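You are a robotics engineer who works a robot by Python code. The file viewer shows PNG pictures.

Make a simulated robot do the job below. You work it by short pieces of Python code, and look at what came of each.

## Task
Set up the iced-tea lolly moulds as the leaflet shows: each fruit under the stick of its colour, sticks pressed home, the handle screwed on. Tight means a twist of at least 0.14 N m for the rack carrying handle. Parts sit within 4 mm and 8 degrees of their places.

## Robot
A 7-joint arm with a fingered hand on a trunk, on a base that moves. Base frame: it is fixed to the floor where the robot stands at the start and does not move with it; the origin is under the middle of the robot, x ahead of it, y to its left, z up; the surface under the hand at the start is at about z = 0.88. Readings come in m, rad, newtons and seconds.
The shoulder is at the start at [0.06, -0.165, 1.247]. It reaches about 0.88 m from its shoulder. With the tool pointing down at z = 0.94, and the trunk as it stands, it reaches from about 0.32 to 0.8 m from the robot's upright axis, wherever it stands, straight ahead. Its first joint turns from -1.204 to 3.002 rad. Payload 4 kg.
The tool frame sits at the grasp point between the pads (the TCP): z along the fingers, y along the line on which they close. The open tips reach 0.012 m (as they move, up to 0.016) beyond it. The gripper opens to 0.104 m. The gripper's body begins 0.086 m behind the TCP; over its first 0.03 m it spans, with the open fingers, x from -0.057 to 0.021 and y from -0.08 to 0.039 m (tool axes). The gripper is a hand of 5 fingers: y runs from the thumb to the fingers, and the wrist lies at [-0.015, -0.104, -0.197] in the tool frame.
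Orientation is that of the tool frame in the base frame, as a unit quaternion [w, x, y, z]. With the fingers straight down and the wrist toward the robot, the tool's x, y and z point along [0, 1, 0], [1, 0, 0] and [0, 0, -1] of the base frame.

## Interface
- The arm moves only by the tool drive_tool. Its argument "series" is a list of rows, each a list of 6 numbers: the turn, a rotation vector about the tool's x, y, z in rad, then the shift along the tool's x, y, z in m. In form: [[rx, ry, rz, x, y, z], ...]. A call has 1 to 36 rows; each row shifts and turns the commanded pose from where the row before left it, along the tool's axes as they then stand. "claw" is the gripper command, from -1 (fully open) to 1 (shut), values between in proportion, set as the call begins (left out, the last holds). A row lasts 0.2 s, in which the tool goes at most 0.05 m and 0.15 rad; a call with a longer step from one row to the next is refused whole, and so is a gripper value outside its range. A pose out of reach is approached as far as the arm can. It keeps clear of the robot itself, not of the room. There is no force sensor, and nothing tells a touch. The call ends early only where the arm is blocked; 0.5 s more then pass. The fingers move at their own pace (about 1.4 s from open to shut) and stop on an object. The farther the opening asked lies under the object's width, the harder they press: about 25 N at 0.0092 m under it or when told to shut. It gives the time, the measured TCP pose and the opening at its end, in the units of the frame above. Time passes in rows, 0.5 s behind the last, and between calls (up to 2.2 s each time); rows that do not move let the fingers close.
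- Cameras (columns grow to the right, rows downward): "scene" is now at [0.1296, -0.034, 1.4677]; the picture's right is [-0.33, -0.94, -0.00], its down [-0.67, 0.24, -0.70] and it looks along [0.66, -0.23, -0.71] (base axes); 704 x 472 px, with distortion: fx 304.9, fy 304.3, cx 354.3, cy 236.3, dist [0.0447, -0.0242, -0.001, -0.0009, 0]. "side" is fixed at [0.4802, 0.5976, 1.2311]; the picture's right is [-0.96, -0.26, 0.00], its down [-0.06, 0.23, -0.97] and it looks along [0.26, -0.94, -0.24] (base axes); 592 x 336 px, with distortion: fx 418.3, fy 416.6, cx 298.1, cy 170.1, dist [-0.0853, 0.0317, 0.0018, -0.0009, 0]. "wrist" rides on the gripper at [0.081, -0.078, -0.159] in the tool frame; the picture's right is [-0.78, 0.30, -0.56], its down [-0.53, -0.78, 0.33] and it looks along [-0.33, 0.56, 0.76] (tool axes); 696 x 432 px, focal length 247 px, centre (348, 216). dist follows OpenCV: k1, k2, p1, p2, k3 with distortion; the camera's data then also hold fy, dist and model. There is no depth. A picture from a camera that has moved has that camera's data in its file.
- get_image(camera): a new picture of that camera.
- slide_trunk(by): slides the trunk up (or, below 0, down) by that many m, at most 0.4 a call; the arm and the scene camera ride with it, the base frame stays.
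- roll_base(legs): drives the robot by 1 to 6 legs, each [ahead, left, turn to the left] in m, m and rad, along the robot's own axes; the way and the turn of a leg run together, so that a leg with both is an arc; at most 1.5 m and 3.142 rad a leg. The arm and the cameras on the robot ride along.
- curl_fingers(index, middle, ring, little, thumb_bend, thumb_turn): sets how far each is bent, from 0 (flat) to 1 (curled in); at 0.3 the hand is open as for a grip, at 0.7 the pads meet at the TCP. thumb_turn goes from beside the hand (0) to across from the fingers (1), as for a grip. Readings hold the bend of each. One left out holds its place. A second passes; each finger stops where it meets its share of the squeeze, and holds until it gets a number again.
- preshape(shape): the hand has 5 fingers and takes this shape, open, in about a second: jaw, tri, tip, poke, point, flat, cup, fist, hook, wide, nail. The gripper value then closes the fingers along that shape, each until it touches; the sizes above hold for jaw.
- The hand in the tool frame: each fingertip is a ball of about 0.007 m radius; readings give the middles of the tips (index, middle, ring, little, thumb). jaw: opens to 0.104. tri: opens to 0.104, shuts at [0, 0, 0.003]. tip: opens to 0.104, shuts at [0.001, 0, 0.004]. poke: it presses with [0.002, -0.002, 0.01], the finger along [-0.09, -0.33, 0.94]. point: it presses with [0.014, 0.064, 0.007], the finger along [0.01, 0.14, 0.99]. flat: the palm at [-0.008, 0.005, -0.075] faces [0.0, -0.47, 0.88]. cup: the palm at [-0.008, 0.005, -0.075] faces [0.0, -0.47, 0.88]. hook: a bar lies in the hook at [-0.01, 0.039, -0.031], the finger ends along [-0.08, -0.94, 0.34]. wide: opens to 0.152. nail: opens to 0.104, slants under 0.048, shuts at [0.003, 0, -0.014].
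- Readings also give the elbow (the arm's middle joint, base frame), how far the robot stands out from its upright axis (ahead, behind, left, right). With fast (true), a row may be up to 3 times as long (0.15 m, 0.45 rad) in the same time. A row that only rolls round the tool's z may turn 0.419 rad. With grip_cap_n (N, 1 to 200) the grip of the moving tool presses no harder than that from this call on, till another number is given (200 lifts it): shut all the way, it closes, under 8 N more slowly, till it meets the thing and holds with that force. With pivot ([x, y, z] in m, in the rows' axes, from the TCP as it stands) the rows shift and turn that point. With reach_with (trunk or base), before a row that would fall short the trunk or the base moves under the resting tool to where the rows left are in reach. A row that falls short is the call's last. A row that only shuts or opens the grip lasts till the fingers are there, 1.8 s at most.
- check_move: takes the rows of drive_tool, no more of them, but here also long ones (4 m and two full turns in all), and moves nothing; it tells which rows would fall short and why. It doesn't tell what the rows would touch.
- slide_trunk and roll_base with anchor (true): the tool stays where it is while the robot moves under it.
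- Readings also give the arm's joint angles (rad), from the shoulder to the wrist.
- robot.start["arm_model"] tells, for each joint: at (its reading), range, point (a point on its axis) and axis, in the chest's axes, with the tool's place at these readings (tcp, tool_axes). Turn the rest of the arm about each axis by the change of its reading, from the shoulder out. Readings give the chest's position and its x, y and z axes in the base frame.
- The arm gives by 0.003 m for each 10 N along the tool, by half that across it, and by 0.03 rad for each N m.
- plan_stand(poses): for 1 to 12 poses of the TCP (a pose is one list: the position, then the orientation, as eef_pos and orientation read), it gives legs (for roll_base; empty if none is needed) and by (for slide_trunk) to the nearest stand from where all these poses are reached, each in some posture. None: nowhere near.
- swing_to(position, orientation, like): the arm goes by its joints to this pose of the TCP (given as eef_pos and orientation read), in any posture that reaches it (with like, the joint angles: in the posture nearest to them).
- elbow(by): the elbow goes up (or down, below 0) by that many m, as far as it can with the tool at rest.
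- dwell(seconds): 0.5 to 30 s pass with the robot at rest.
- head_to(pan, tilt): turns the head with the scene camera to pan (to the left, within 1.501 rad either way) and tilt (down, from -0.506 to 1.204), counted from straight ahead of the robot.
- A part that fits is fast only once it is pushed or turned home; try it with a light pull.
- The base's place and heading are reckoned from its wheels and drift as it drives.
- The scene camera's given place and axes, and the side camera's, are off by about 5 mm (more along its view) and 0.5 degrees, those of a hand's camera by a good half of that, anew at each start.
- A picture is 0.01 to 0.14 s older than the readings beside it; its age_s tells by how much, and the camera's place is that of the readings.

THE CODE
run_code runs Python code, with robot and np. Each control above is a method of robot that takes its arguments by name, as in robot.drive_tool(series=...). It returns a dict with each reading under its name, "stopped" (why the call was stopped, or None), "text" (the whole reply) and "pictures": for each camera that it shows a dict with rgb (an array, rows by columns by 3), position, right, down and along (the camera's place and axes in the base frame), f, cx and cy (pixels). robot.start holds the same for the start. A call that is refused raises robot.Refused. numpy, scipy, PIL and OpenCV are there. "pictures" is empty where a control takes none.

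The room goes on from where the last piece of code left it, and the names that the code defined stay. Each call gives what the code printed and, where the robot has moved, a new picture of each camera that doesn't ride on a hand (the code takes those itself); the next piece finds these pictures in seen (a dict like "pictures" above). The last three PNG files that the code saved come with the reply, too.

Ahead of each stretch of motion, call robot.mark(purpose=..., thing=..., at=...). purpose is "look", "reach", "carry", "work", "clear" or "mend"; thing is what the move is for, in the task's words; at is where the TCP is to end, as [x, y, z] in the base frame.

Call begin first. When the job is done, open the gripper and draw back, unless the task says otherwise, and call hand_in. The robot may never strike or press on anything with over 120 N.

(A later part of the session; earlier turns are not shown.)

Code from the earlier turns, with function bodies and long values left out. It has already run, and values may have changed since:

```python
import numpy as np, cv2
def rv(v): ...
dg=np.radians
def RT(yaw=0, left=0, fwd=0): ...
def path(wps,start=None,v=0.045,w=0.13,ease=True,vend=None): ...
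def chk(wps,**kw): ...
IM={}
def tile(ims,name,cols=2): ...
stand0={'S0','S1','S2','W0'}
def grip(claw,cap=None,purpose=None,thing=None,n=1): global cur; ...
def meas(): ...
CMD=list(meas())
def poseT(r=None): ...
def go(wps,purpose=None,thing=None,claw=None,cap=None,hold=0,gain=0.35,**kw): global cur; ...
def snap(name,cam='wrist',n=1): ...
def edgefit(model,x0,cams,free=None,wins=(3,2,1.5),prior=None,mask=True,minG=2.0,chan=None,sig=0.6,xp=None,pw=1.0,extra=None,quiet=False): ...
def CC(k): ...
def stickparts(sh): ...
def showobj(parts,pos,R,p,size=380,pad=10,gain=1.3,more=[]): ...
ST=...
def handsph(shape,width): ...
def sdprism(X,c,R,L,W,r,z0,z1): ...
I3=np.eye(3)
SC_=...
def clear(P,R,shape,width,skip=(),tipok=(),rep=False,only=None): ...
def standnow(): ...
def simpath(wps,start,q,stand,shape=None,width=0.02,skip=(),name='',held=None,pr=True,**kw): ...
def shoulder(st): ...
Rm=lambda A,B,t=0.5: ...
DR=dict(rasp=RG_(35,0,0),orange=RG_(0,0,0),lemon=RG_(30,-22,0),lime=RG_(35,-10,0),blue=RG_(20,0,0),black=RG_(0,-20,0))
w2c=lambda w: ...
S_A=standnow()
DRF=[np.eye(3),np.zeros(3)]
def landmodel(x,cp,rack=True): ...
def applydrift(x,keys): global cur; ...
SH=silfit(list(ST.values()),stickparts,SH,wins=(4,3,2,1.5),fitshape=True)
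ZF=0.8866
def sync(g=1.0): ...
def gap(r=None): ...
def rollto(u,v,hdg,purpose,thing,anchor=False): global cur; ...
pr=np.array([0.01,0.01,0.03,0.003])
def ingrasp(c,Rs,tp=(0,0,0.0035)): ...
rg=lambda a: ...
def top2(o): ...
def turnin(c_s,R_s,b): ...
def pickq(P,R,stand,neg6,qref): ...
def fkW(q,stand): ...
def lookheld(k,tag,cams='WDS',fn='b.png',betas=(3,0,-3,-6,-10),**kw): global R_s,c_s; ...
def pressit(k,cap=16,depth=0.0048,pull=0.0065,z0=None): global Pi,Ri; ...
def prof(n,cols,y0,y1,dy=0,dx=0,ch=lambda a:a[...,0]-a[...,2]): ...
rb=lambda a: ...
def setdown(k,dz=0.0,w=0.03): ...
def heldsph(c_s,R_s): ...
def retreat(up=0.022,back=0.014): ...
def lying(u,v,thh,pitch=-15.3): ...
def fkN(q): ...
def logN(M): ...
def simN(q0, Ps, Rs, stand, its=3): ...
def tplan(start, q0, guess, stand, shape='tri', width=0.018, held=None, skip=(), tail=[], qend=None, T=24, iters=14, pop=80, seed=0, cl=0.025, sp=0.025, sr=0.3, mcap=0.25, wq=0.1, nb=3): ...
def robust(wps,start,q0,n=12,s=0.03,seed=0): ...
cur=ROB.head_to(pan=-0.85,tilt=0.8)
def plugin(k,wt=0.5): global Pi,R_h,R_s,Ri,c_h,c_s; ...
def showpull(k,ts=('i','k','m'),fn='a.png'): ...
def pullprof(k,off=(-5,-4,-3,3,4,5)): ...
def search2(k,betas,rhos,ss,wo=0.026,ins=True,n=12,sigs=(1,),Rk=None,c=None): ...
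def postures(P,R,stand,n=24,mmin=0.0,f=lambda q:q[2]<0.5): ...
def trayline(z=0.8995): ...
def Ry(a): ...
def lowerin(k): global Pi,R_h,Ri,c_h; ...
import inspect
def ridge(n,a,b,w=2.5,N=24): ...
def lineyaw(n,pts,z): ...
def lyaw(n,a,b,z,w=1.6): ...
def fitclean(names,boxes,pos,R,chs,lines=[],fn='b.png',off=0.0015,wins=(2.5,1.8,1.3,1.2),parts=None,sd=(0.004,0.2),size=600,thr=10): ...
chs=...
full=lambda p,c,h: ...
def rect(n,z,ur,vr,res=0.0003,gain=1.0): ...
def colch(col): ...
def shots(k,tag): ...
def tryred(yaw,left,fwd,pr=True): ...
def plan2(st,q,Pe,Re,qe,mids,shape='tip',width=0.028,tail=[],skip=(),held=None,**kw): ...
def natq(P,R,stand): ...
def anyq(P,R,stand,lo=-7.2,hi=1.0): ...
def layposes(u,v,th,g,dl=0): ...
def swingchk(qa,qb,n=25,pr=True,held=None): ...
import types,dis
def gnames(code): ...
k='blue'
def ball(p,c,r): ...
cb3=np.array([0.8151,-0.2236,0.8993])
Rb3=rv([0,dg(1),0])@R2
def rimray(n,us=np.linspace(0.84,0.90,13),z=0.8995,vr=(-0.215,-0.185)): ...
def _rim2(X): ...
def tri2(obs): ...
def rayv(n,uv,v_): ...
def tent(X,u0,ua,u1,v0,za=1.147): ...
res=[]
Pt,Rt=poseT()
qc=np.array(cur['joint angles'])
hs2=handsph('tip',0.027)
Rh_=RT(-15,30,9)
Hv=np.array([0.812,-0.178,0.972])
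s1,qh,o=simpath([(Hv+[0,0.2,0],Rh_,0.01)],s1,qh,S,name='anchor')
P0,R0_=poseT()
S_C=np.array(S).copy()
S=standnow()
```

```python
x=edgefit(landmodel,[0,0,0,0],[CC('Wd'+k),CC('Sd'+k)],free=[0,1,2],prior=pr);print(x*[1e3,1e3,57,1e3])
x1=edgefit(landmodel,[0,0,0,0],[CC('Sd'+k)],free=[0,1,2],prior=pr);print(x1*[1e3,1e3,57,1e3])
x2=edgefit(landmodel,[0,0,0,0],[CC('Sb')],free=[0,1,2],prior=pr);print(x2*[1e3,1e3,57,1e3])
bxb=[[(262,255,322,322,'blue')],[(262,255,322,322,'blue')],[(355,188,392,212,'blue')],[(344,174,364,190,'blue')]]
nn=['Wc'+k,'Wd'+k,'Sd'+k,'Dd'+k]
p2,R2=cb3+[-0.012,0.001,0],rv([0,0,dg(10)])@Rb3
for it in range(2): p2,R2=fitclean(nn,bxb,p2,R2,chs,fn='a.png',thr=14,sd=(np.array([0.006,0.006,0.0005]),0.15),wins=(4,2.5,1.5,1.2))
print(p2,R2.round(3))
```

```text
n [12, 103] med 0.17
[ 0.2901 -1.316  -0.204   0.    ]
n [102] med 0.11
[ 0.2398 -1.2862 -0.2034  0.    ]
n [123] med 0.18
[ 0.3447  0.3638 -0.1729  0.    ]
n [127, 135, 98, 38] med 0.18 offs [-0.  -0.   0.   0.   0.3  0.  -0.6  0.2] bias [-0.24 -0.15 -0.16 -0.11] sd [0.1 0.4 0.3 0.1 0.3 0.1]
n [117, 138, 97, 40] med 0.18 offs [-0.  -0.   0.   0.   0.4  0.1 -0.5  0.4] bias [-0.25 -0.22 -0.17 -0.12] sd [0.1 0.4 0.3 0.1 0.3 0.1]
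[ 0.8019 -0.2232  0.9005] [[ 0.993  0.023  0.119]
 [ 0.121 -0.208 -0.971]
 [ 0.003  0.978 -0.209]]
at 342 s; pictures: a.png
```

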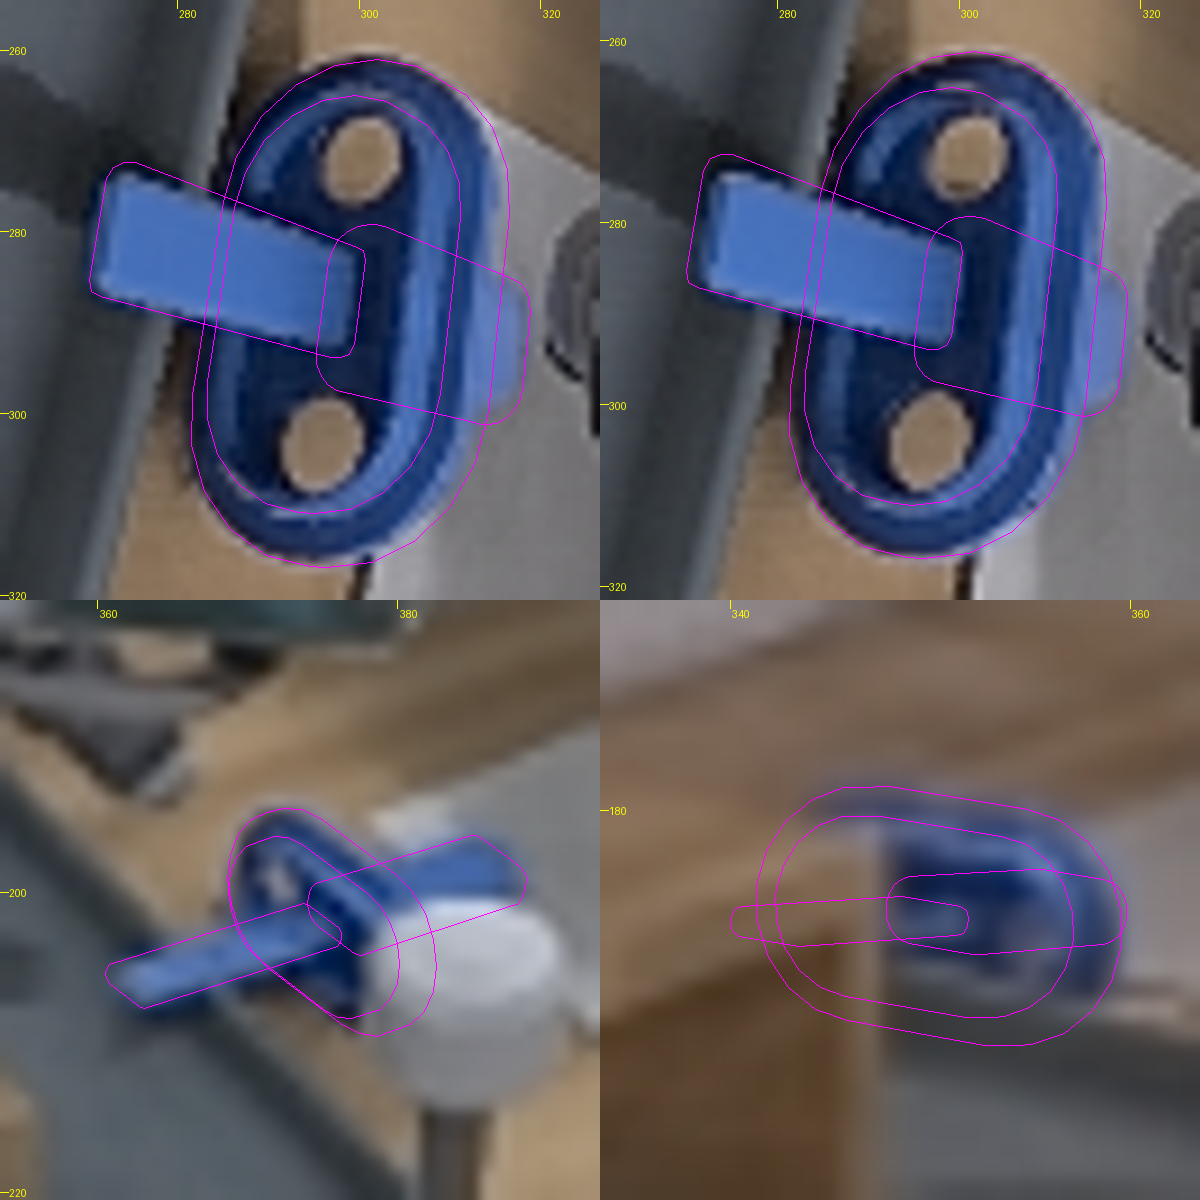

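```python
cb4,Rb4=np.array([0.8019,-0.2238,0.8999]),R2.copy();ST['blue'][0],ST['blue'][1]=cb4.copy(),Rb4.copy()
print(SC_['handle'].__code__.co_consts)
def cyl(r,z0,z1,n=24):
    t=np.linspace(0,2*np.pi,n,endpoint=False);return np.vstack([np.c_[r*np.cos(t),r*np.sin(t),np.full(n,z)] for z in(z0,z1)])
HP=[cyl(0.0165,-0.02,0),cyl(0.0065,-0.12,-0.02)]
tile([showobj(HP,np.array([0.671,-0.154,1.015]),I3,CC(n),size=600,pad=8) for n in ['Sb','Db','Sd'+k,'Wi2green']],'a.png')
Pt,Rt=poseT();qc=np.array(cur['joint angles']);res=[];hs2=handsph('tip',0.028)
for s_ in (0.027,0.031):
    for yaw in (-2,2,6):
      for left in (14,18,22):
        for fwd in (-4,0,4):
            R=RT(yaw,left,fwd);P=cb4+Rb4@[0,0,s_]-R@[0,0,0.0035];o=clear(P,R,hs2,0,skip=['s_blue','counter','floor'],tipok=('gleaf',))
            X=(hs2[0][:,:3]@R.T+P-cb4)@Rb4;own=(sdprism(X,np.zeros(3),I3,.055,.033,.0165,0,.0045)-hs2[0][:,3]).min();y_=Rb4.T@R[:,1]
            s4,q4,oo=simpath([(P+[0,0,0.04],R),(P,R,0.012)],(Pt,Rt),qc,S,pr=False)
            if oo[:,8].min()>0.12 and oo[:,7].max()<1e-3: res.append((min(min(o.values()),own+0.005,oo[:,9].min())-0.03*np.hypot(y_[1],y_[2]*0.5),s_,(yaw,left,fwd),'own %.1f'%(own*1e3),top2(o),'jm %.2f arm %.3f'%(oo[:,8].min(),oo[:,9].min()),y_.round(2),q4.round(2)))
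for r in sorted(res,key=lambda t:-t[0])[:8]: print(round(r[0],4),*r[1:])
```

```text
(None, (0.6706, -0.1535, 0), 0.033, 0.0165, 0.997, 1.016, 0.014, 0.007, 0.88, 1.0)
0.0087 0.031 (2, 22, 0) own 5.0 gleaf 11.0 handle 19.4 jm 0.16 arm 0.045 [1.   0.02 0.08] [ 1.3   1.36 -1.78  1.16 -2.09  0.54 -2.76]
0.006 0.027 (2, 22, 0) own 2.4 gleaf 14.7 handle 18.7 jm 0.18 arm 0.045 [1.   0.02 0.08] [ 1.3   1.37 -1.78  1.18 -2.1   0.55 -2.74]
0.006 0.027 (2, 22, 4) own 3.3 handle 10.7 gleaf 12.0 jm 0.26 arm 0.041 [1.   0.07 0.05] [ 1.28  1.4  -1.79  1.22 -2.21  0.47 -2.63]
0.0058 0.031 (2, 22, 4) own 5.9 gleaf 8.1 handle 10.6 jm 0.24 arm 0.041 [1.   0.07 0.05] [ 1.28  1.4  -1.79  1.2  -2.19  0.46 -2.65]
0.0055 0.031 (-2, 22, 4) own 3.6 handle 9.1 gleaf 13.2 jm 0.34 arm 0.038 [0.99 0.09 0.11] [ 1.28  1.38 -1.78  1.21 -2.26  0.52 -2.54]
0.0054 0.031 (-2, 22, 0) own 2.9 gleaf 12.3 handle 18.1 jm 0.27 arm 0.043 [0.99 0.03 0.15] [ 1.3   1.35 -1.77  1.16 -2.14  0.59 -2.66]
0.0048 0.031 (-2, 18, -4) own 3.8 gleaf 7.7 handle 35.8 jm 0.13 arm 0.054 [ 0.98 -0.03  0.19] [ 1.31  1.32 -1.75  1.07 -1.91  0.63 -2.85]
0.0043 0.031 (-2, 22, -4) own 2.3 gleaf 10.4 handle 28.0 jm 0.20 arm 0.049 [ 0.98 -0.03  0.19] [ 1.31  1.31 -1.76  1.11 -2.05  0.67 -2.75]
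at 342 s; pictures: a.png
```

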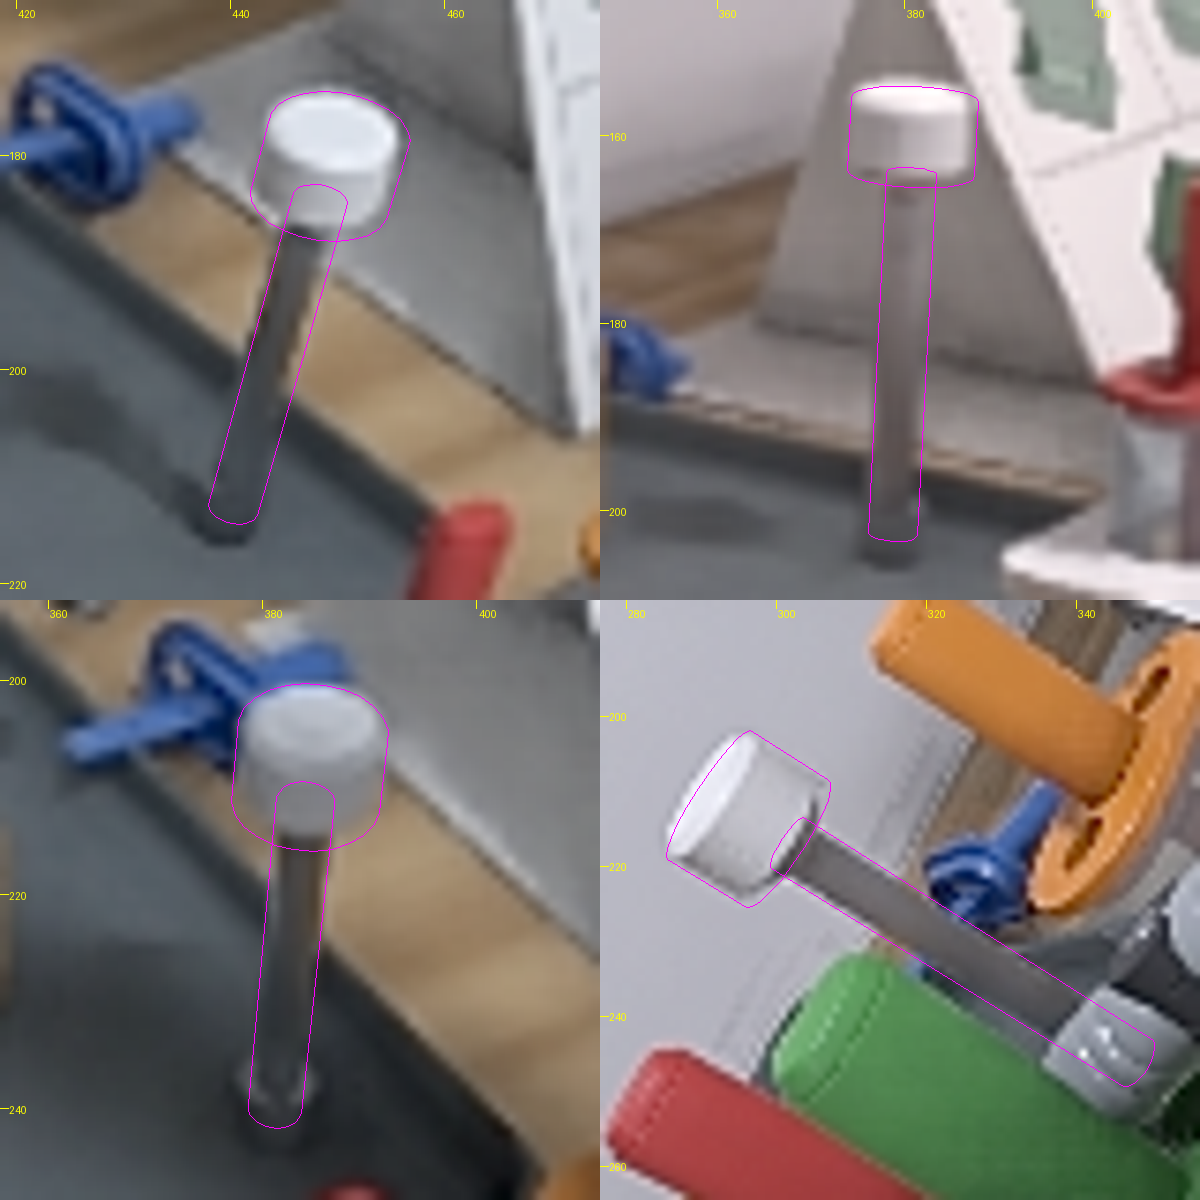

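```python
Rbl=RT(1,22,1);Pbl=cb4+Rb4@[0,-0.0003,0.0305]-Rbl@[0,0,0.0035]
w_=[(Pbl+[0,0.006,0.04],Rbl,0.03),(Pbl+[0,0.001,0.011],Rbl,0.014),(Pbl,Rbl,0.005)]
simpath(w_,poseT(),qc,S,'tip',0.028,name='down');chk(w_)
go(w_,'mend','blue stick',claw=w2c(0.028))
snap('Wb3'+k,n=2);snap('Sa'+k,'scene',4);snap('Da'+k,'side',4)
Pt,Rt=IM['Wb3'+k]['pose'];tips=np.array(cur['fingertips'])[[0,4]]@Rt.T+Pt;print(((tips-cb4)@Rb4*1e3).round(1),Pt,CMD[0])
tile([showobj(stickparts(SH),cb4,Rb4,CC(n+k),size=600,pad=15) for n in ['Wb3','Sa']],'a.png')
```

```text
down       rows 8 ikerr 0.0mm jm 0.25 arm 0.043 body 0.182 dq 0.24 q [ 1.29  1.37 -1.78  1.18 -2.13  0.53 -2.71] E [ 0.41 -0.2   1.22] {'gleaf': 1.8, 's_blue': 4.2, 'counter': 13.1}
every row is in reach
fingertips at the last pose, as now bent (base frame): [[0.642, -0.578, 0.893], [0.625, -0.559, 0.943], [0.616, -0.568, 0.956], [0.612, -0.575, 0.967], [0.605, -0.562, 0.893]]
t 345.3 P [ 0.8074 -0.253   0.8955] w 0.0273 stop None q [1.278, 1.381, -1.744, 1.201, -2.171, 0.557, -2.684] elb [ 0.402 -0.197  1.218]
  err mm [ 1.4 -0.8 -1.4] deg [-0.29 -0.08 -0.15] rows 8  eef-cam [ 1.1 -0.4  0.8]
[[ 21.9  -1.5  34. ]
 [-20.9  -1.8  29.1]] [ 0.8064 -0.2526  0.8956] [ 0.8059 -0.2523  0.896 ]
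at 345 s; pictures: scene, side, a.png
```

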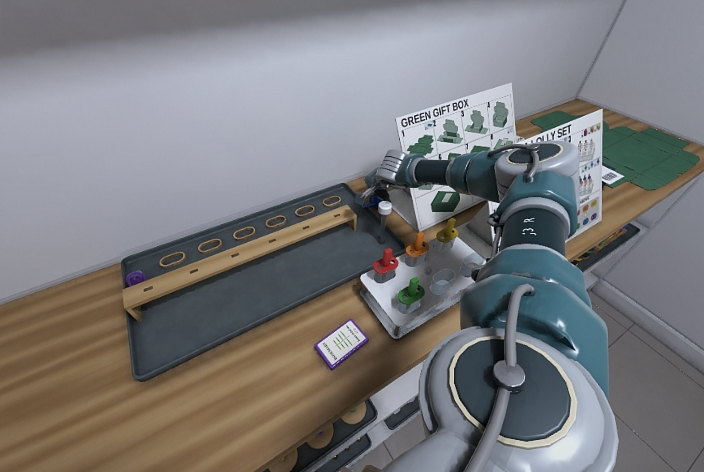

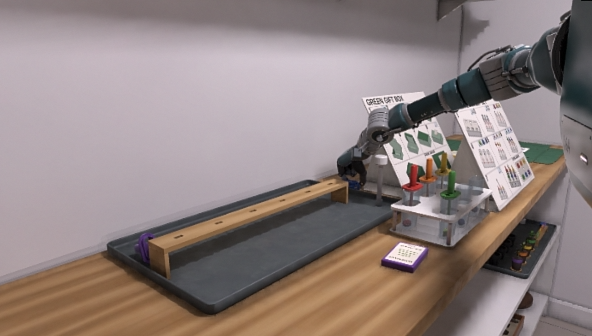

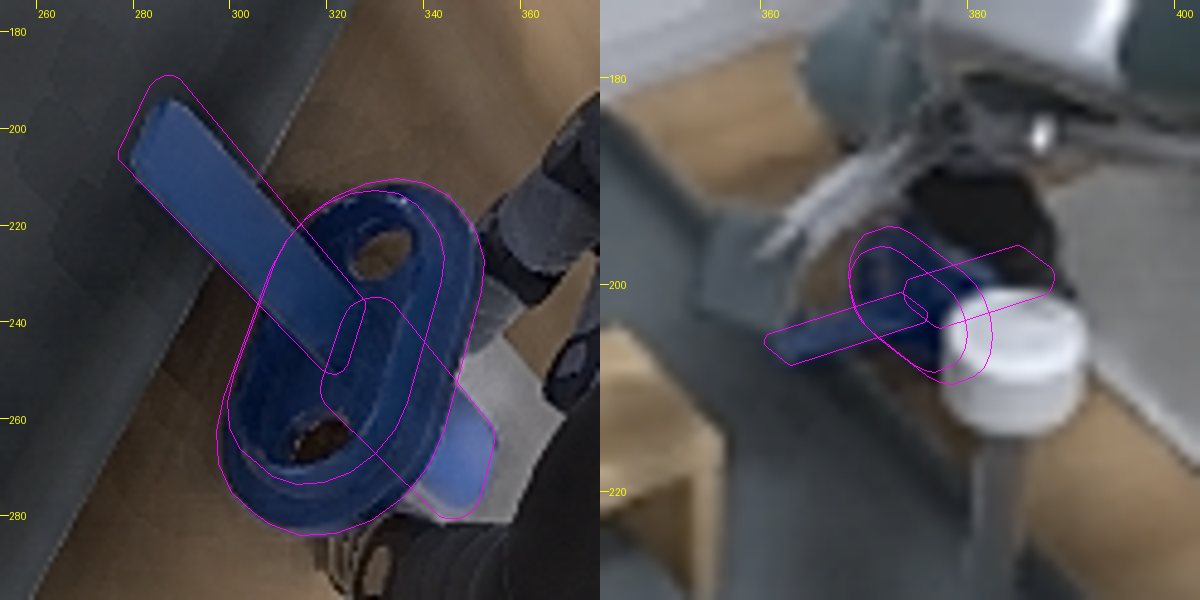

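```python
P0,R0_=poseT();P1=P0+[-0.0004,0.0,0.0004]
go([(P1,R0_,0.004)],'mend','blue stick',claw=1,cap=10,hold=5,gain=0);print(gap(),np.round(cur['fingertips'],4)[[0,4]])
snap('Wg'+k,n=2)
Pt,Rt=IM['Wg'+k]['pose'];tips=np.array(cur['fingertips'])[[0,4]]@Rt.T+Pt;print(((tips-cb4)@Rb4*1e3).round(1),Pt)
tile([showobj(stickparts(SH),cb4,Rb4,CC(n+k),size=600,pad=15) for n in ['Wb3','Wg']],'a.png')
```

```text
t 347.3 P [ 0.8075 -0.2527  0.8955] w 0.0159 stop None q [1.278, 1.381, -1.744, 1.201, -2.171, 0.557, -2.684] elb [ 0.402 -0.197  1.218]
  err mm [ 1.4 -0.2 -1.3] deg [-0.17 -0.06 -0.09] rows 6  eef-cam [ 1.1 -0.4  0.8]
0.0141 [[-0.0002  0.0151  0.0044]
 [ 0.0007 -0.0133  0.0024]]
[[ 15.7  -1.   33.2]
 [-12.4  -0.8  28.7]] [ 0.8062 -0.2524  0.8958]
at 347 s; pictures: scene, side, a.png
```

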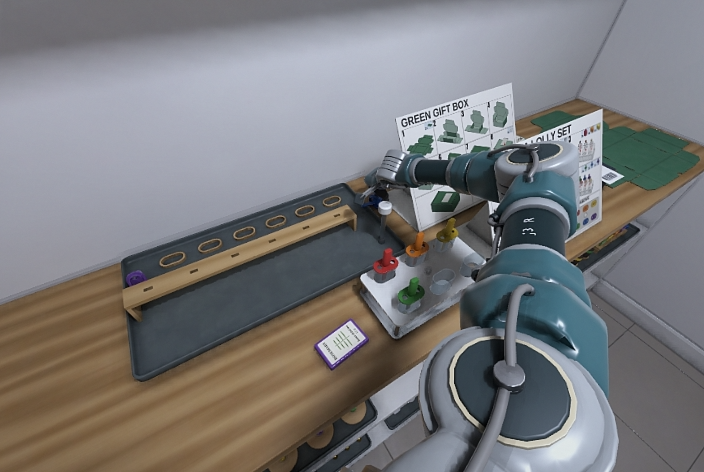

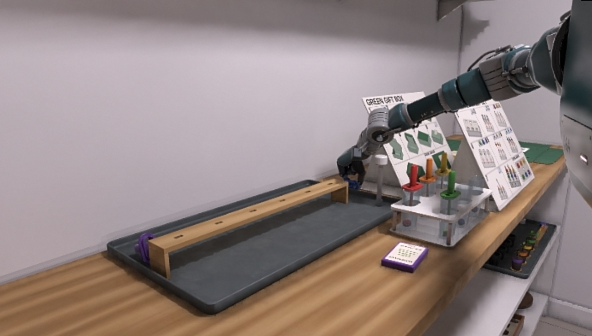

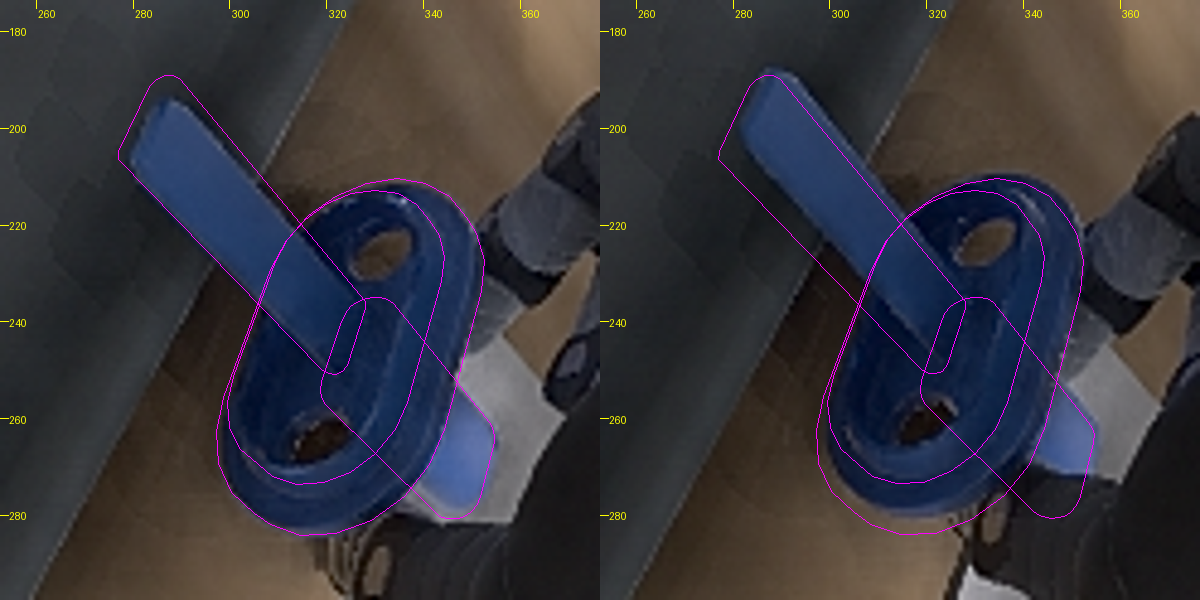

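```python
c_s,R_s=Rt.T@(cb4+[0.0018,0.0005,0]-Pt),Rt.T@rv([0,0,dg(-2)])@Rb4;held=heldsph(c_s,R_s)
Rl=RT(-14,22,2)
w_=[(P1+[0,0.002,0.014],R0_,0.008),(P1+[-0.003,0.015,0.055],Rm(R0_,Rl,0.3),0.03),(np.array([0.775,-0.19,1.0]),Rl)]
simpath(w_,poseT(),cur['joint angles'],S,'tip',0.018,skip=['s_blue'],held=held,name='lift');chk(w_)
go(w_,'carry','blue stick');print(gap())
ns,Pt,Rt=shots(k,'l')
tile([showobj(stickparts(SH),Pt+Rt@c_s,Rt@R_s,CC(n),size=600,pad=10) for n in ns],'a.png')
```

```text
lift       rows 6 ikerr 0.0mm jm 0.28 arm 0.044 body 0.182 dq 0.20 q [ 1.45  1.47 -1.64  1.57 -2.33  1.1  -2.38] E [ 0.38 -0.21  1.24] {'gleaf': 0.6, 'rim2': 2.3, 'rim': 5.1}
every row is in reach
fingertips at the last pose, as now bent (base frame): [[0.633, -0.51, 0.997], [0.627, -0.486, 1.056], [0.616, -0.494, 1.068], [0.61, -0.5, 1.077], [0.612, -0.492, 0.998]]
t 349.0 P [ 0.7748 -0.1919  1.0002] w 0.0159 stop None q [1.429, 1.473, -1.599, 1.587, -2.347, 1.115, -2.372] elb [ 0.377 -0.214  1.242]
  err mm [ 0.3 -1.6  0.4] deg [ 0.1  -0.37 -0.02] rows 6  eef-cam [-0.9 -0.7 -0.3]
0.0141
at 349 s; pictures: scene, side, a.png
```

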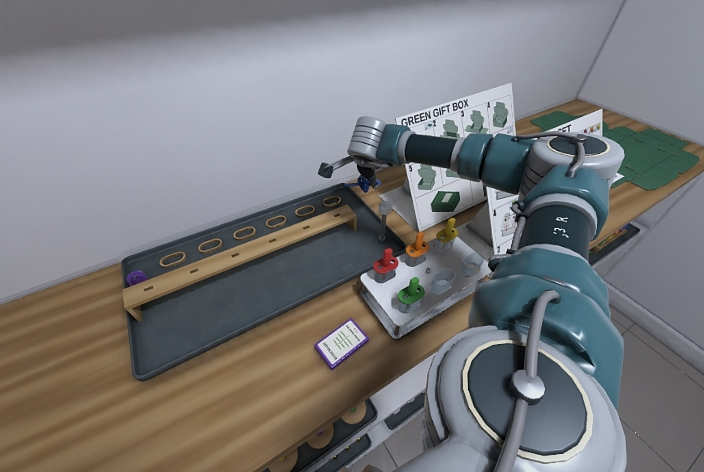

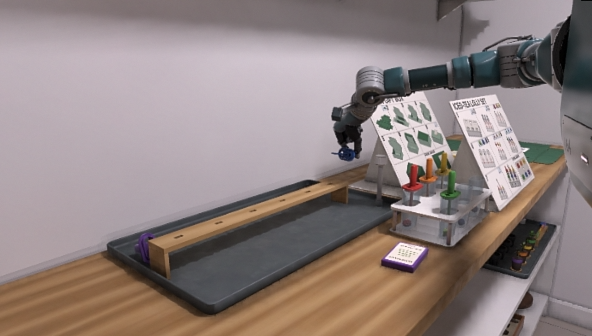

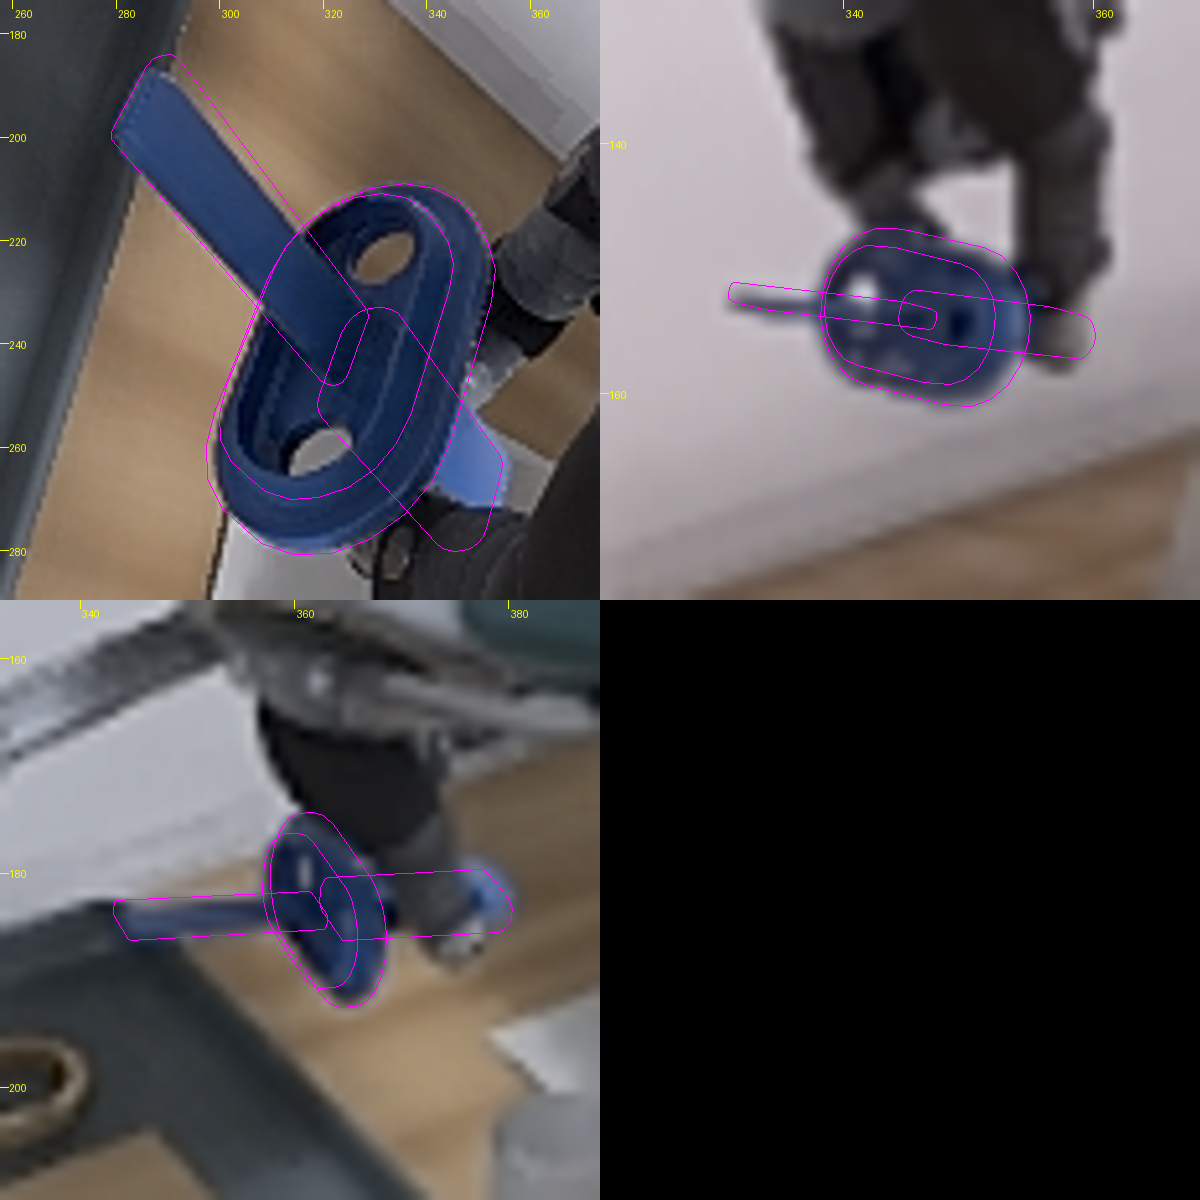

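```python
c_s,R_s=turnin(c_s,R_s,-1.5);ingrasp(c_s,R_s);held=heldsph(c_s,R_s)
cB,RBh=c_s.copy(),R_s.copy();Rb_=Rb4
Sn=S_C.copy();stl=(Pt+[Sn[0]-S[0],Sn[1]-S[1],0],Rt);qc=np.array(cur['joint angles']);res=[]
def turnwps(P1,R1,P2,R2,up=0.035,n=6):
    # hand rises, half turn clockwise about the upright, comes down
    Rrel=rv([0,0,np.pi])@R2;w=[]
    for i in range(1,n+1):
        t=i/n;w.append((P1+(P2-P1)*t+[0,0,up*(1 if i<n else 0.75)],rv([0,0,-np.pi*t])@Rm(R1,Rrel,t)))
    return [(P1+[0,0,0.022],R1,0.014)]+w+[(P2,R2,0.008)]
for u_,v_ in [(0.68,0.08),(0.68,0.14),(0.68,0.2)]:
  for th_ in (-125,-110,-95):
    for be in (72,85):
        c,Rk,P1,R1,P2,R2=layposes(u_,v_,th_,(1,be,0,0.03))
        s1,qa,o1=simpath([(np.array([0.74,0.5*(stl[0][1]+P1[1]),1.0]),Rm(Rt,R1,0.5)),(P1+[0,0,0.04],R1),(P1,R1)],stl,qc,Sn,pr=False)
        s2,qb_,o2=simpath(turnwps(P1,R1,P2,R2),s1,qa,Sn,pr=False)
        c1=clear(P1,R1,'tip',0.028,skip=['floor','s_blue','counter']);c2=clear(P2,R2,'tip',0.028,skip=['floor','s_blue','counter'])
        print(u_,v_,th_,be,'jm %.2f %.2f err %.0f rows %d %d'%(o1[:,8].min(),o2[:,8].min(),max(o1[:,7].max(),o2[:,7].max())*1e3,len(o1),len(o2)),qa.round(1),qb_.round(1),top2(c1),'|',top2(c2))
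```

```text
tips centre in stick frame mm [-0.1 -0.8 31.4]  beta 125.8  h.y 3.4  rho -1.6
0.68 0.08 -125 72 jm 0.40 0.02 err 21 rows 7 30 [ 1.3  1.5 -1.7  1.8 -2.5  1.4 -1.6] [ 1.2  1.3 -1.8  0.8 -0.6  1.7  0. ] rim 18.2 bench 30.4 | handle -1.3 rim 9.5
0.68 0.08 -125 85 jm 0.40 0.02 err 12 rows 7 30 [ 1.3  1.5 -1.7  1.8 -2.5  1.4 -1.6] [ 1.2  1.3 -1.6  0.9 -0.8  1.7  0.3] rim 18.2 bench 30.4 | handle 10.8 rim 12.1
0.68 0.08 -110 72 jm 0.31 0.02 err 29 rows 6 30 [ 1.3  1.5 -1.8  1.9 -2.5  1.2 -1.8] [ 1.3  1.1 -1.9  0.5 -0.6  1.9 -0.3] rim 20.0 bench 25.2 | handle -10.3 rim 14.2
0.68 0.08 -110 85 jm 0.31 0.02 err 13 rows 6 30 [ 1.3  1.5 -1.8  1.9 -2.5  1.2 -1.8] [ 1.2  1.2 -1.6  0.7 -1.   1.8  0. ] rim 20.0 bench 25.2 | rim 16.5 handle 17.5
0.68 0.08 -95 72 jm 0.26 0.02 err 65 rows 6 30 [ 1.3  1.6 -1.8  1.9 -2.6  1.  -2. ] [ 1.2  0.9 -2.   0.1 -0.7  2.  -0.6] bench 20.1 rim 23.1 | bench 17.5 rim 22.3
0.68 0.08 -95 85 jm 0.26 0.02 err 14 rows 6 30 [ 1.3  1.6 -1.8  1.9 -2.6  1.  -2. ] [ 1.2  1.1 -1.7  0.6 -1.1  1.9 -0.2] bench 20.1 rim 23.1 | bench 17.1 rim 23.7
0.68 0.14 -125 72 jm 0.40 0.02 err 15 rows 7 30 [ 1.3  1.3 -1.7  1.9 -2.4  1.5 -1.5] [ 1.3  1.4 -1.8  1.1 -0.6  1.5  0.2] rim 17.6 bench 31.0 | rim 9.0 handle 47.8
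0.68 0.14 -125 85 jm 0.40 0.02 err 12 rows 7 30 [ 1.3  1.3 -1.7  1.9 -2.4  1.5 -1.5] [ 1.2  1.3 -1.6  1.1 -0.8  1.6  0.4] rim 17.6 bench 31.0 | rim 11.6 bench 49.9
0.68 0.14 -110 72 jm 0.31 0.02 err 16 rows 6 30 [ 1.3  1.4 -1.7  1.9 -2.6  1.4 -1.7] [ 1.3  1.2 -1.8  0.9 -0.7  1.7 -0. ] rim 19.4 bench 25.8 | rim 13.7 bench 36.5
0.68 0.14 -110 85 jm 0.31 0.02 err 12 rows 6 30 [ 1.3  1.4 -1.7  1.9 -2.6  1.4 -1.7] [ 1.2  1.2 -1.6  1.  -1.   1.7  0.2] rim 19.4 bench 25.8 | rim 16.0 bench 33.1
0.68 0.14 -95 72 jm 0.23 0.02 err 17 rows 6 30 [ 1.3  1.5 -1.8  2.  -2.6  1.1 -1.9] [ 1.3  1.1 -1.9  0.7 -0.8  1.9 -0.3] bench 20.7 rim 22.5 | bench 18.1 rim 21.7
0.68 0.14 -95 85 jm 0.23 0.02 err 12 rows 6 30 [ 1.3  1.5 -1.8  2.  -2.6  1.1 -1.9] [ 1.3  1.1 -1.6  0.9 -1.1  1.9 -0. ] bench 20.7 rim 22.5 | bench 17.8 rim 23.1
0.68 0.2 -125 72 jm 0.27 0.02 err 15 rows 8 30 [ 1.3  1.2 -1.7  1.9 -2.4  1.7 -1.5] [ 1.3  1.4 -1.8  1.3 -0.6  1.4  0.3] rim 17.0 bench 31.6 | rim 8.5 bench 55.7
0.68 0.2 -125 85 jm 0.27 0.02 err 13 rows 8 30 [ 1.3  1.2 -1.7  1.9 -2.4  1.7 -1.5] [ 1.2  1.3 -1.6  1.3 -0.8  1.5  0.6] rim 17.0 bench 31.6 | rim 11.0 bench 50.5
0.68 0.2 -110 72 jm 0.32 0.02 err 15 rows 8 30 [ 1.3  1.3 -1.7  2.  -2.5  1.5 -1.6] [ 1.3  1.2 -1.8  1.1 -0.7  1.6  0.1] rim 18.9 bench 26.5 | rim 13.2 bench 37.1
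0.68 0.2 -110 85 jm 0.32 0.02 err 12 rows 8 30 [ 1.3  1.3 -1.7  2.  -2.5  1.5 -1.6] [ 1.3  1.2 -1.6  1.1 -0.9  1.6  0.4] rim 18.9 bench 26.5 | rim 15.4 bench 33.7
0.68 0.2 -95 72 jm 0.23 0.02 err 15 rows 7 30 [ 1.2  1.4 -1.7  2.  -2.6  1.3 -1.8] [ 1.3  1.1 -1.8  0.9 -0.8  1.8 -0.1] bench 21.3 rim 22.0 | bench 18.8 rim 21.2
0.68 0.2 -95 85 jm 0.23 0.02 err 13 rows 7 30 [ 1.2  1.4 -1.7  2.  -2.6  1.3 -1.8] [ 1.3  1.1 -1.6  1.  -1.   1.8  0.2] bench 21.3 rim 22.0 | bench 18.4 rim 22.5
at 349 s; pictures: none, as the robot has not moved
```

```python
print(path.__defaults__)
def turnwps(P1,R1,P2,R2,up=0.035,n=8,lean=0.3,pk=0.55):
    Rrel=rv([0,0,np.pi])@R2;w=[];d=P1-shoulder(Sn);d[2]=0;d/=np.linalg.norm(d);ax=np.cross(d,[0,0,1.])
    for i in range(1,n+1):
        t=i/n;b=np.sin(np.pi*t**(np.log(.5)/np.log(pk)));w.append((P1+(P2-P1)*t+[0,0,up*(1 if i<n else 0.6)],rv(ax*lean*b)@rv([0,0,-np.pi*t])@Rm(R1,Rrel,t)))
    return [(P1+[0,0,0.02],R1,0.014)]+w+[(P2,R2,0.008)]
for u_,v_,th_ in [(0.68,0.1,-120),(0.68,0.14,-115),(0.68,0.14,-130)]:
  for be in (76,85):
    for lean in (0.2,0.35):
        c,Rk,P1,R1,P2,R2=layposes(u_,v_,th_,(1,be,0,0.03))
        s1,qa,o1=simpath([(np.array([0.74,0.5*(stl[0][1]+P1[1]),1.0]),Rm(Rt,R1,0.5)),(P1+[0,0,0.04],R1),(P1,R1)],stl,qc,Sn,pr=False)
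        s2,qb_,o2=simpath(turnwps(P1,R1,P2,R2,lean=lean),s1,qa,Sn,'tip',0.028,skip=['s_blue','floor'],name='%g %g %g %g'%(v_,th_,be,lean),w=0.145)
```

```text
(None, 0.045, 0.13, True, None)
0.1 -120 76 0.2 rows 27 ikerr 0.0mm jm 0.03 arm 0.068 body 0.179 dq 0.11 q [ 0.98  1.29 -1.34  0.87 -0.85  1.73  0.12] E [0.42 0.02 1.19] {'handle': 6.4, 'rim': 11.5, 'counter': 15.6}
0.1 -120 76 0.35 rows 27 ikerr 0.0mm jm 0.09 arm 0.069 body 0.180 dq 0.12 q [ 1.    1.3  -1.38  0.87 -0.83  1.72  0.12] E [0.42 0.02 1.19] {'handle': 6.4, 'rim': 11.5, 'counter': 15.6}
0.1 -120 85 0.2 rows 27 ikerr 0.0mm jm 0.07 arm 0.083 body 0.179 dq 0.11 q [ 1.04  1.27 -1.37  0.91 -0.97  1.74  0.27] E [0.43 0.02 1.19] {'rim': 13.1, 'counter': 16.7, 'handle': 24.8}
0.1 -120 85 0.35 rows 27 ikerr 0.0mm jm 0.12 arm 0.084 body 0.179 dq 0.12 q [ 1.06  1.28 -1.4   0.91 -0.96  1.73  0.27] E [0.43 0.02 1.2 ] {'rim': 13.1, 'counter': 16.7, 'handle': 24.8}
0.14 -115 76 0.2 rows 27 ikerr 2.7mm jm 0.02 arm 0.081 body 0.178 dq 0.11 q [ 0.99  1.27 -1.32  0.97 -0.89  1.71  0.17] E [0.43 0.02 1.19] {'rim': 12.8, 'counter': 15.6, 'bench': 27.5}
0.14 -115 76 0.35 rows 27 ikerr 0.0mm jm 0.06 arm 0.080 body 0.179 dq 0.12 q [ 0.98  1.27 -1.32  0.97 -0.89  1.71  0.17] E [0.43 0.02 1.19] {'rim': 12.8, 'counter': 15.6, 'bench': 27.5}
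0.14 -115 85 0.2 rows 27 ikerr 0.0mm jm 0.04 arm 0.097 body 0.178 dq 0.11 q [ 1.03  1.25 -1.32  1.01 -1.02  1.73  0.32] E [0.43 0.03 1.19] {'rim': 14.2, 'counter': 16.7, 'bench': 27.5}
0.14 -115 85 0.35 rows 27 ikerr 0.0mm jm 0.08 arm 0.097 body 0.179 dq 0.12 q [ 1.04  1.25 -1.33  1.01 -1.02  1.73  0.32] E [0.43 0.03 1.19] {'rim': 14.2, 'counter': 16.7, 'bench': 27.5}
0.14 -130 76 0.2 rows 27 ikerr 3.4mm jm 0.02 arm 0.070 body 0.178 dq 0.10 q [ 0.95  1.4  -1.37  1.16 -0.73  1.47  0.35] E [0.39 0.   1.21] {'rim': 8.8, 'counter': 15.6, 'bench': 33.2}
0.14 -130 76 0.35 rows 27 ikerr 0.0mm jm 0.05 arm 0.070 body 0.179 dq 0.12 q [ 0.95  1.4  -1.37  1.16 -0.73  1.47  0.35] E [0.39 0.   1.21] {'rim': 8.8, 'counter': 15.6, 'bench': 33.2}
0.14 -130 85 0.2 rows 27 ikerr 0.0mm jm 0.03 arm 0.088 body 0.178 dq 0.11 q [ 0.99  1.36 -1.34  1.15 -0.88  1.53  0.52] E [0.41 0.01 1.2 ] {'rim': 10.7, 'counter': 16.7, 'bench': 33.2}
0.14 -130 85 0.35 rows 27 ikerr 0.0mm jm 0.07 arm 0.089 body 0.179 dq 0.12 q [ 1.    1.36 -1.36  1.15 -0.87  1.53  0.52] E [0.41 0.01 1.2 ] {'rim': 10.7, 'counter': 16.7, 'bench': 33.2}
at 349 s; pictures: none, as the robot has not moved
```

```python
u_,v_,th_=0.68,0.105,-118
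c,Rk,P1,R1,P2,R2=layposes(u_,v_,th_,(1,80,0,0.03))
wl=[(np.array([0.745,0.5*(stl[0][1]+P1[1]),0.995]),Rm(Rt,R1,0.5)),(P1+[0,0,0.04],R1,0.03),(P1+[0,0,0.008],R1,0.012)]
s1,qa,o1=simpath(wl+[(P1,R1)],stl,qc,Sn,'tip',0.018,held=held,skip=['s_blue','floor'],name='lay')
for lean in (0.2,0.3,0.4):
    for pk in (0.28,0.36,0.45):
        s2,qb_,o2=simpath(turnwps(P1,R1,P2,R2,lean=lean,pk=pk),s1,qa,Sn,name='%g %g'%(lean,pk),w=0.145)
print(o2[:,5].round(2))
```

```text
lay        rows 9 ikerr 0.0mm jm 0.36 arm 0.140 body 0.183 dq 0.16 q [ 1.26  1.45 -1.74  1.89 -2.5   1.38 -1.69] E [ 0.39 -0.    1.23] {'counter': 15.4, 'rim': 22.2, 'bench': 24.9}
0.2 0.28   rows 27 ikerr 4.1mm jm 0.02 arm 0.078 body 0.178 dq 0.13 q [ 1.03  1.27 -1.37  0.89 -0.92  1.74  0.17] E [0.43 0.02 1.19] {}
0.2 0.36   rows 27 ikerr 0.9mm jm 0.02 arm 0.077 body 0.178 dq 0.12 q [ 1.    1.27 -1.33  0.89 -0.93  1.75  0.18] E [0.43 0.02 1.19] {}
0.2 0.45   rows 27 ikerr 0.0mm jm 0.03 arm 0.077 body 0.179 dq 0.11 q [ 1.    1.27 -1.33  0.89 -0.93  1.75  0.18] E [0.43 0.02 1.19] {}
0.3 0.28   rows 27 ikerr 0.0mm jm 0.04 arm 0.077 body 0.179 dq 0.15 q [ 1.    1.27 -1.32  0.89 -0.93  1.75  0.18] E [0.43 0.02 1.19] {}
0.3 0.36   rows 27 ikerr 0.0mm jm 0.07 arm 0.077 body 0.179 dq 0.14 q [ 1.01  1.27 -1.34  0.89 -0.93  1.75  0.18] E [0.43 0.02 1.19] {}
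0.3 0.45   rows 27 ikerr 0.0mm jm 0.09 arm 0.077 body 0.179 dq 0.12 q [ 1.01  1.27 -1.35  0.89 -0.92  1.74  0.18] E [0.43 0.02 1.19] {}
0.4 0.28   rows 28 ikerr 0.0mm jm 0.08 arm 0.077 body 0.179 dq 0.16 q [ 1.    1.27 -1.33  0.89 -0.93  1.75  0.18] E [0.43 0.02 1.19] {}
0.4 0.36   rows 28 ikerr 0.0mm jm 0.11 arm 0.077 body 0.179 dq 0.15 q [ 1.01  1.27 -1.34  0.89 -0.93  1.75  0.18] E [0.43 0.02 1.19] {}
0.4 0.45   rows 28 ikerr 0.0mm jm 0.12 arm 0.078 body 0.179 dq 0.13 q [ 1.02  1.27 -1.36  0.89 -0.92  1.74  0.18] E [0.43 0.02 1.19] {}
[1.39 1.42 1.52 1.61 1.69 1.75 1.8  1.84 1.87 1.88 1.89 1.89 1.89 1.88 1.88 1.86 1.86 1.86 1.85 1.85 1.85 1.84 1.82 1.8  1.77 1.76 1.75 1.74]
at 349 s; pictures: none, as the robot has not moved
```

```python
rollto(S_C[0]-0.001,S_C[1]+0.003,S_C[2],'carry','blue stick')
S=standnow();sync(1.0);print(S,CMD[0],gap())
ns,Pt,Rt=shots(k,'m2')
x=edgefit(landmodel,[0,0,0,0],[CC(ns[0]),CC(ns[2])],free=[0,1,2],prior=pr);print(x*[1e3,1e3,57,1e3])
x1=edgefit(landmodel,[0,0,0,0],[CC(ns[2])],free=[0,1,2],prior=pr);print(x1*[1e3,1e3,57,1e3],'ref',x2*[1e3,1e3,57,1e3])
tile([showobj(stickparts(SH),Pt+Rt@c_s,Rt@R_s,CC(n),size=600,pad=10) for n in ns[:2]],'a.png')
```

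```text
t 351.0 P [0.7809 0.0129 0.9999] w 0.0159 stop None q [1.431, 1.47, -1.597, 1.587, -2.344, 1.124, -2.379] elb [ 0.387 -0.008  1.241]
base [ 0.1377  0.4364 -0.    ] 17.194252883786216
[0.1333 0.4309 0.3001 1.2503] [0.7809 0.0124 0.9998] 0.0141
n [23, 90] med 0.24
[ 0.2638 -1.0389 -0.2983  0.    ]
n [89] med 0.18
[ 0.9597 -1.4335 -0.2146  0.    ] ref [ 0.3447  0.3638 -0.1729  0.    ]
at 351 s; pictures: scene, side, a.png
```

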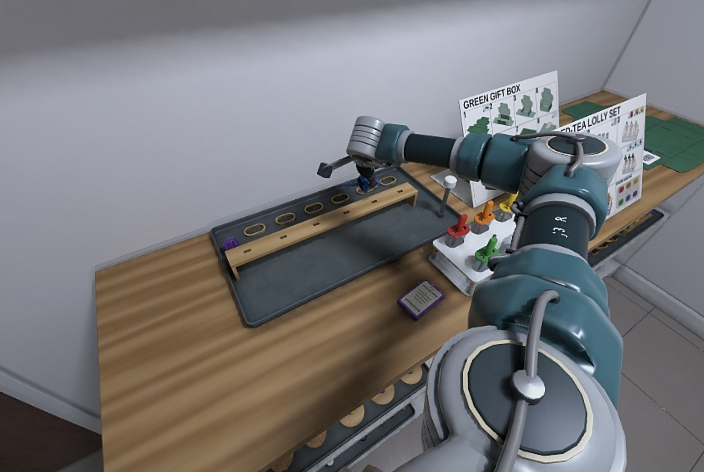

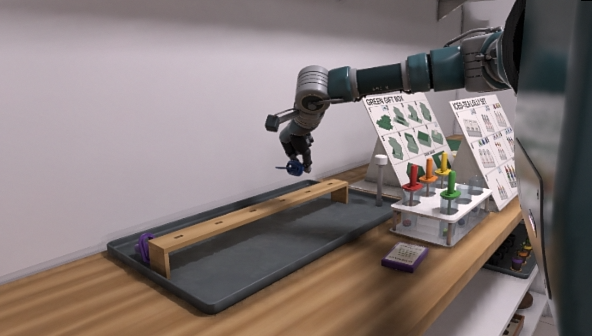

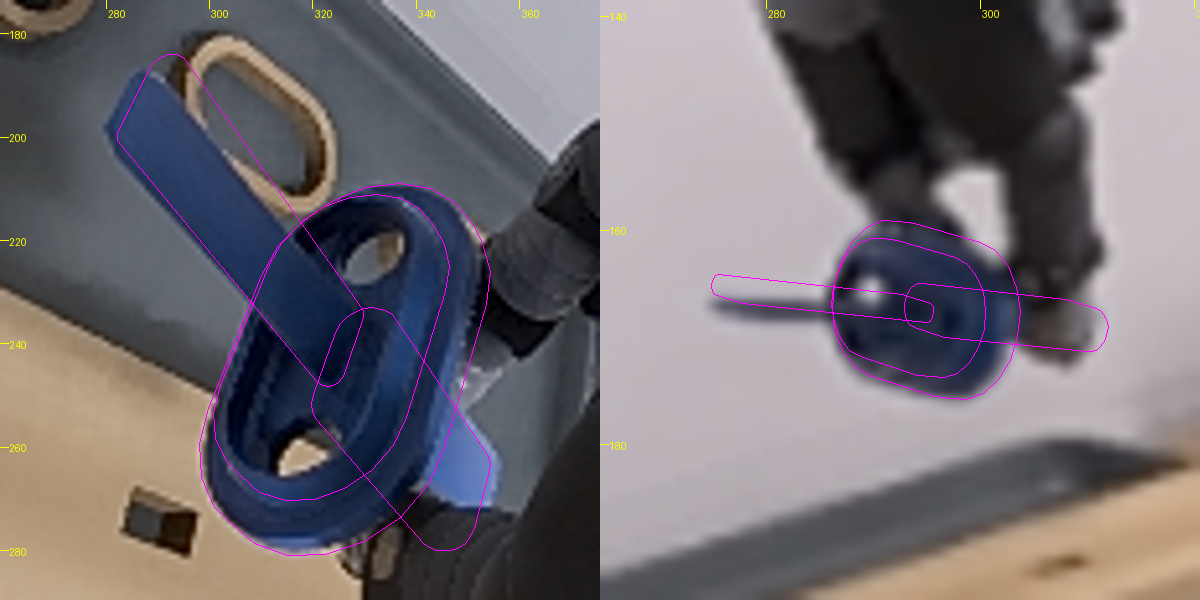

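```python
applydrift([0.0003,-0.0016,-0.001,0],ns);S=standnow();Sn=S.copy();print(S)
c_s,R_s=turnin(c_s,R_s,3.2);ingrasp(c_s,R_s);held=heldsph(c_s,R_s);cB,RBh=c_s.copy(),R_s.copy()
c,Rk,P1,R1,P2,R2=layposes(0.68,0.105,-118,(1,80,0,0.03))
Vv=np.vstack(stickparts(SH))@Rk.T+c;print('lowest',np.sort(Vv[:,2])[:3],Vv[np.argsort(Vv[:,2])[:12]].round(3)[:,2],ZF)
Pt,Rt=poseT()
wl=[(np.array([0.74,0.055,0.992]),Rm(Rt,R1,0.6)),(P1+[0,0,0.04],R1,0.03),(P1+[0,0,0.008],R1,0.012),(P1+[0,0,-0.0005],R1,0.004)]
simpath(wl,(Pt,Rt),cur['joint angles'],S,'tip',0.018,held=held,skip=['s_blue','floor'],name='lay');chk(wl)
go(wl,'carry','blue stick');print(gap())
ns,Pt,Rt=shots(k,'r')
tile([showobj(stickparts(SH),Pt+Rt@c_s,Rt@R_s,CC(n),size=600,pad=10) for n in ns],'a.png');print(Pt+Rt@c_s)
```

```text
[0.1326 0.4319 0.3011 1.2503]
  tips centre in stick frame mm [-0.1 -0.8 31.4]  beta 122.6  h.y 3.4  rho -1.6
lowest [0.8869 0.8869 0.8877] [0.887 0.887 0.888 0.888 0.888 0.888 0.888 0.888 0.888 0.888 0.889 0.889] 0.8866
lay        rows 11 ikerr 0.0mm jm 0.35 arm 0.141 body 0.183 dq 0.18 q [ 1.25  1.48 -1.74  1.9  -2.51  1.32 -1.65] E [ 0.38 -0.01  1.23] {'counter': 15.3, 'rim': 21.7, 'bench': 23.5}
every row is in reach
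fingertips at the last pose, as now bent (base frame): [[0.644, -0.224, 0.896], [0.644, -0.202, 0.958], [0.631, -0.208, 0.97], [0.622, -0.212, 0.979], [0.629, -0.2, 0.898]]
t 353.6 P [0.6655 0.0797 0.9   ] w 0.0171 stop None q [1.215, 1.484, -1.689, 1.918, -2.506, 1.346, -1.667] elb [ 0.38  -0.01   1.233]
  err mm [-0.4 -0.1  1.1] deg [0.01 0.24 0.05] rows 11  eef-cam [-0.8  1.   0.5]
0.0133
[0.6797 0.1049 0.9047]
at 354 s; pictures: scene, side, a.png
```

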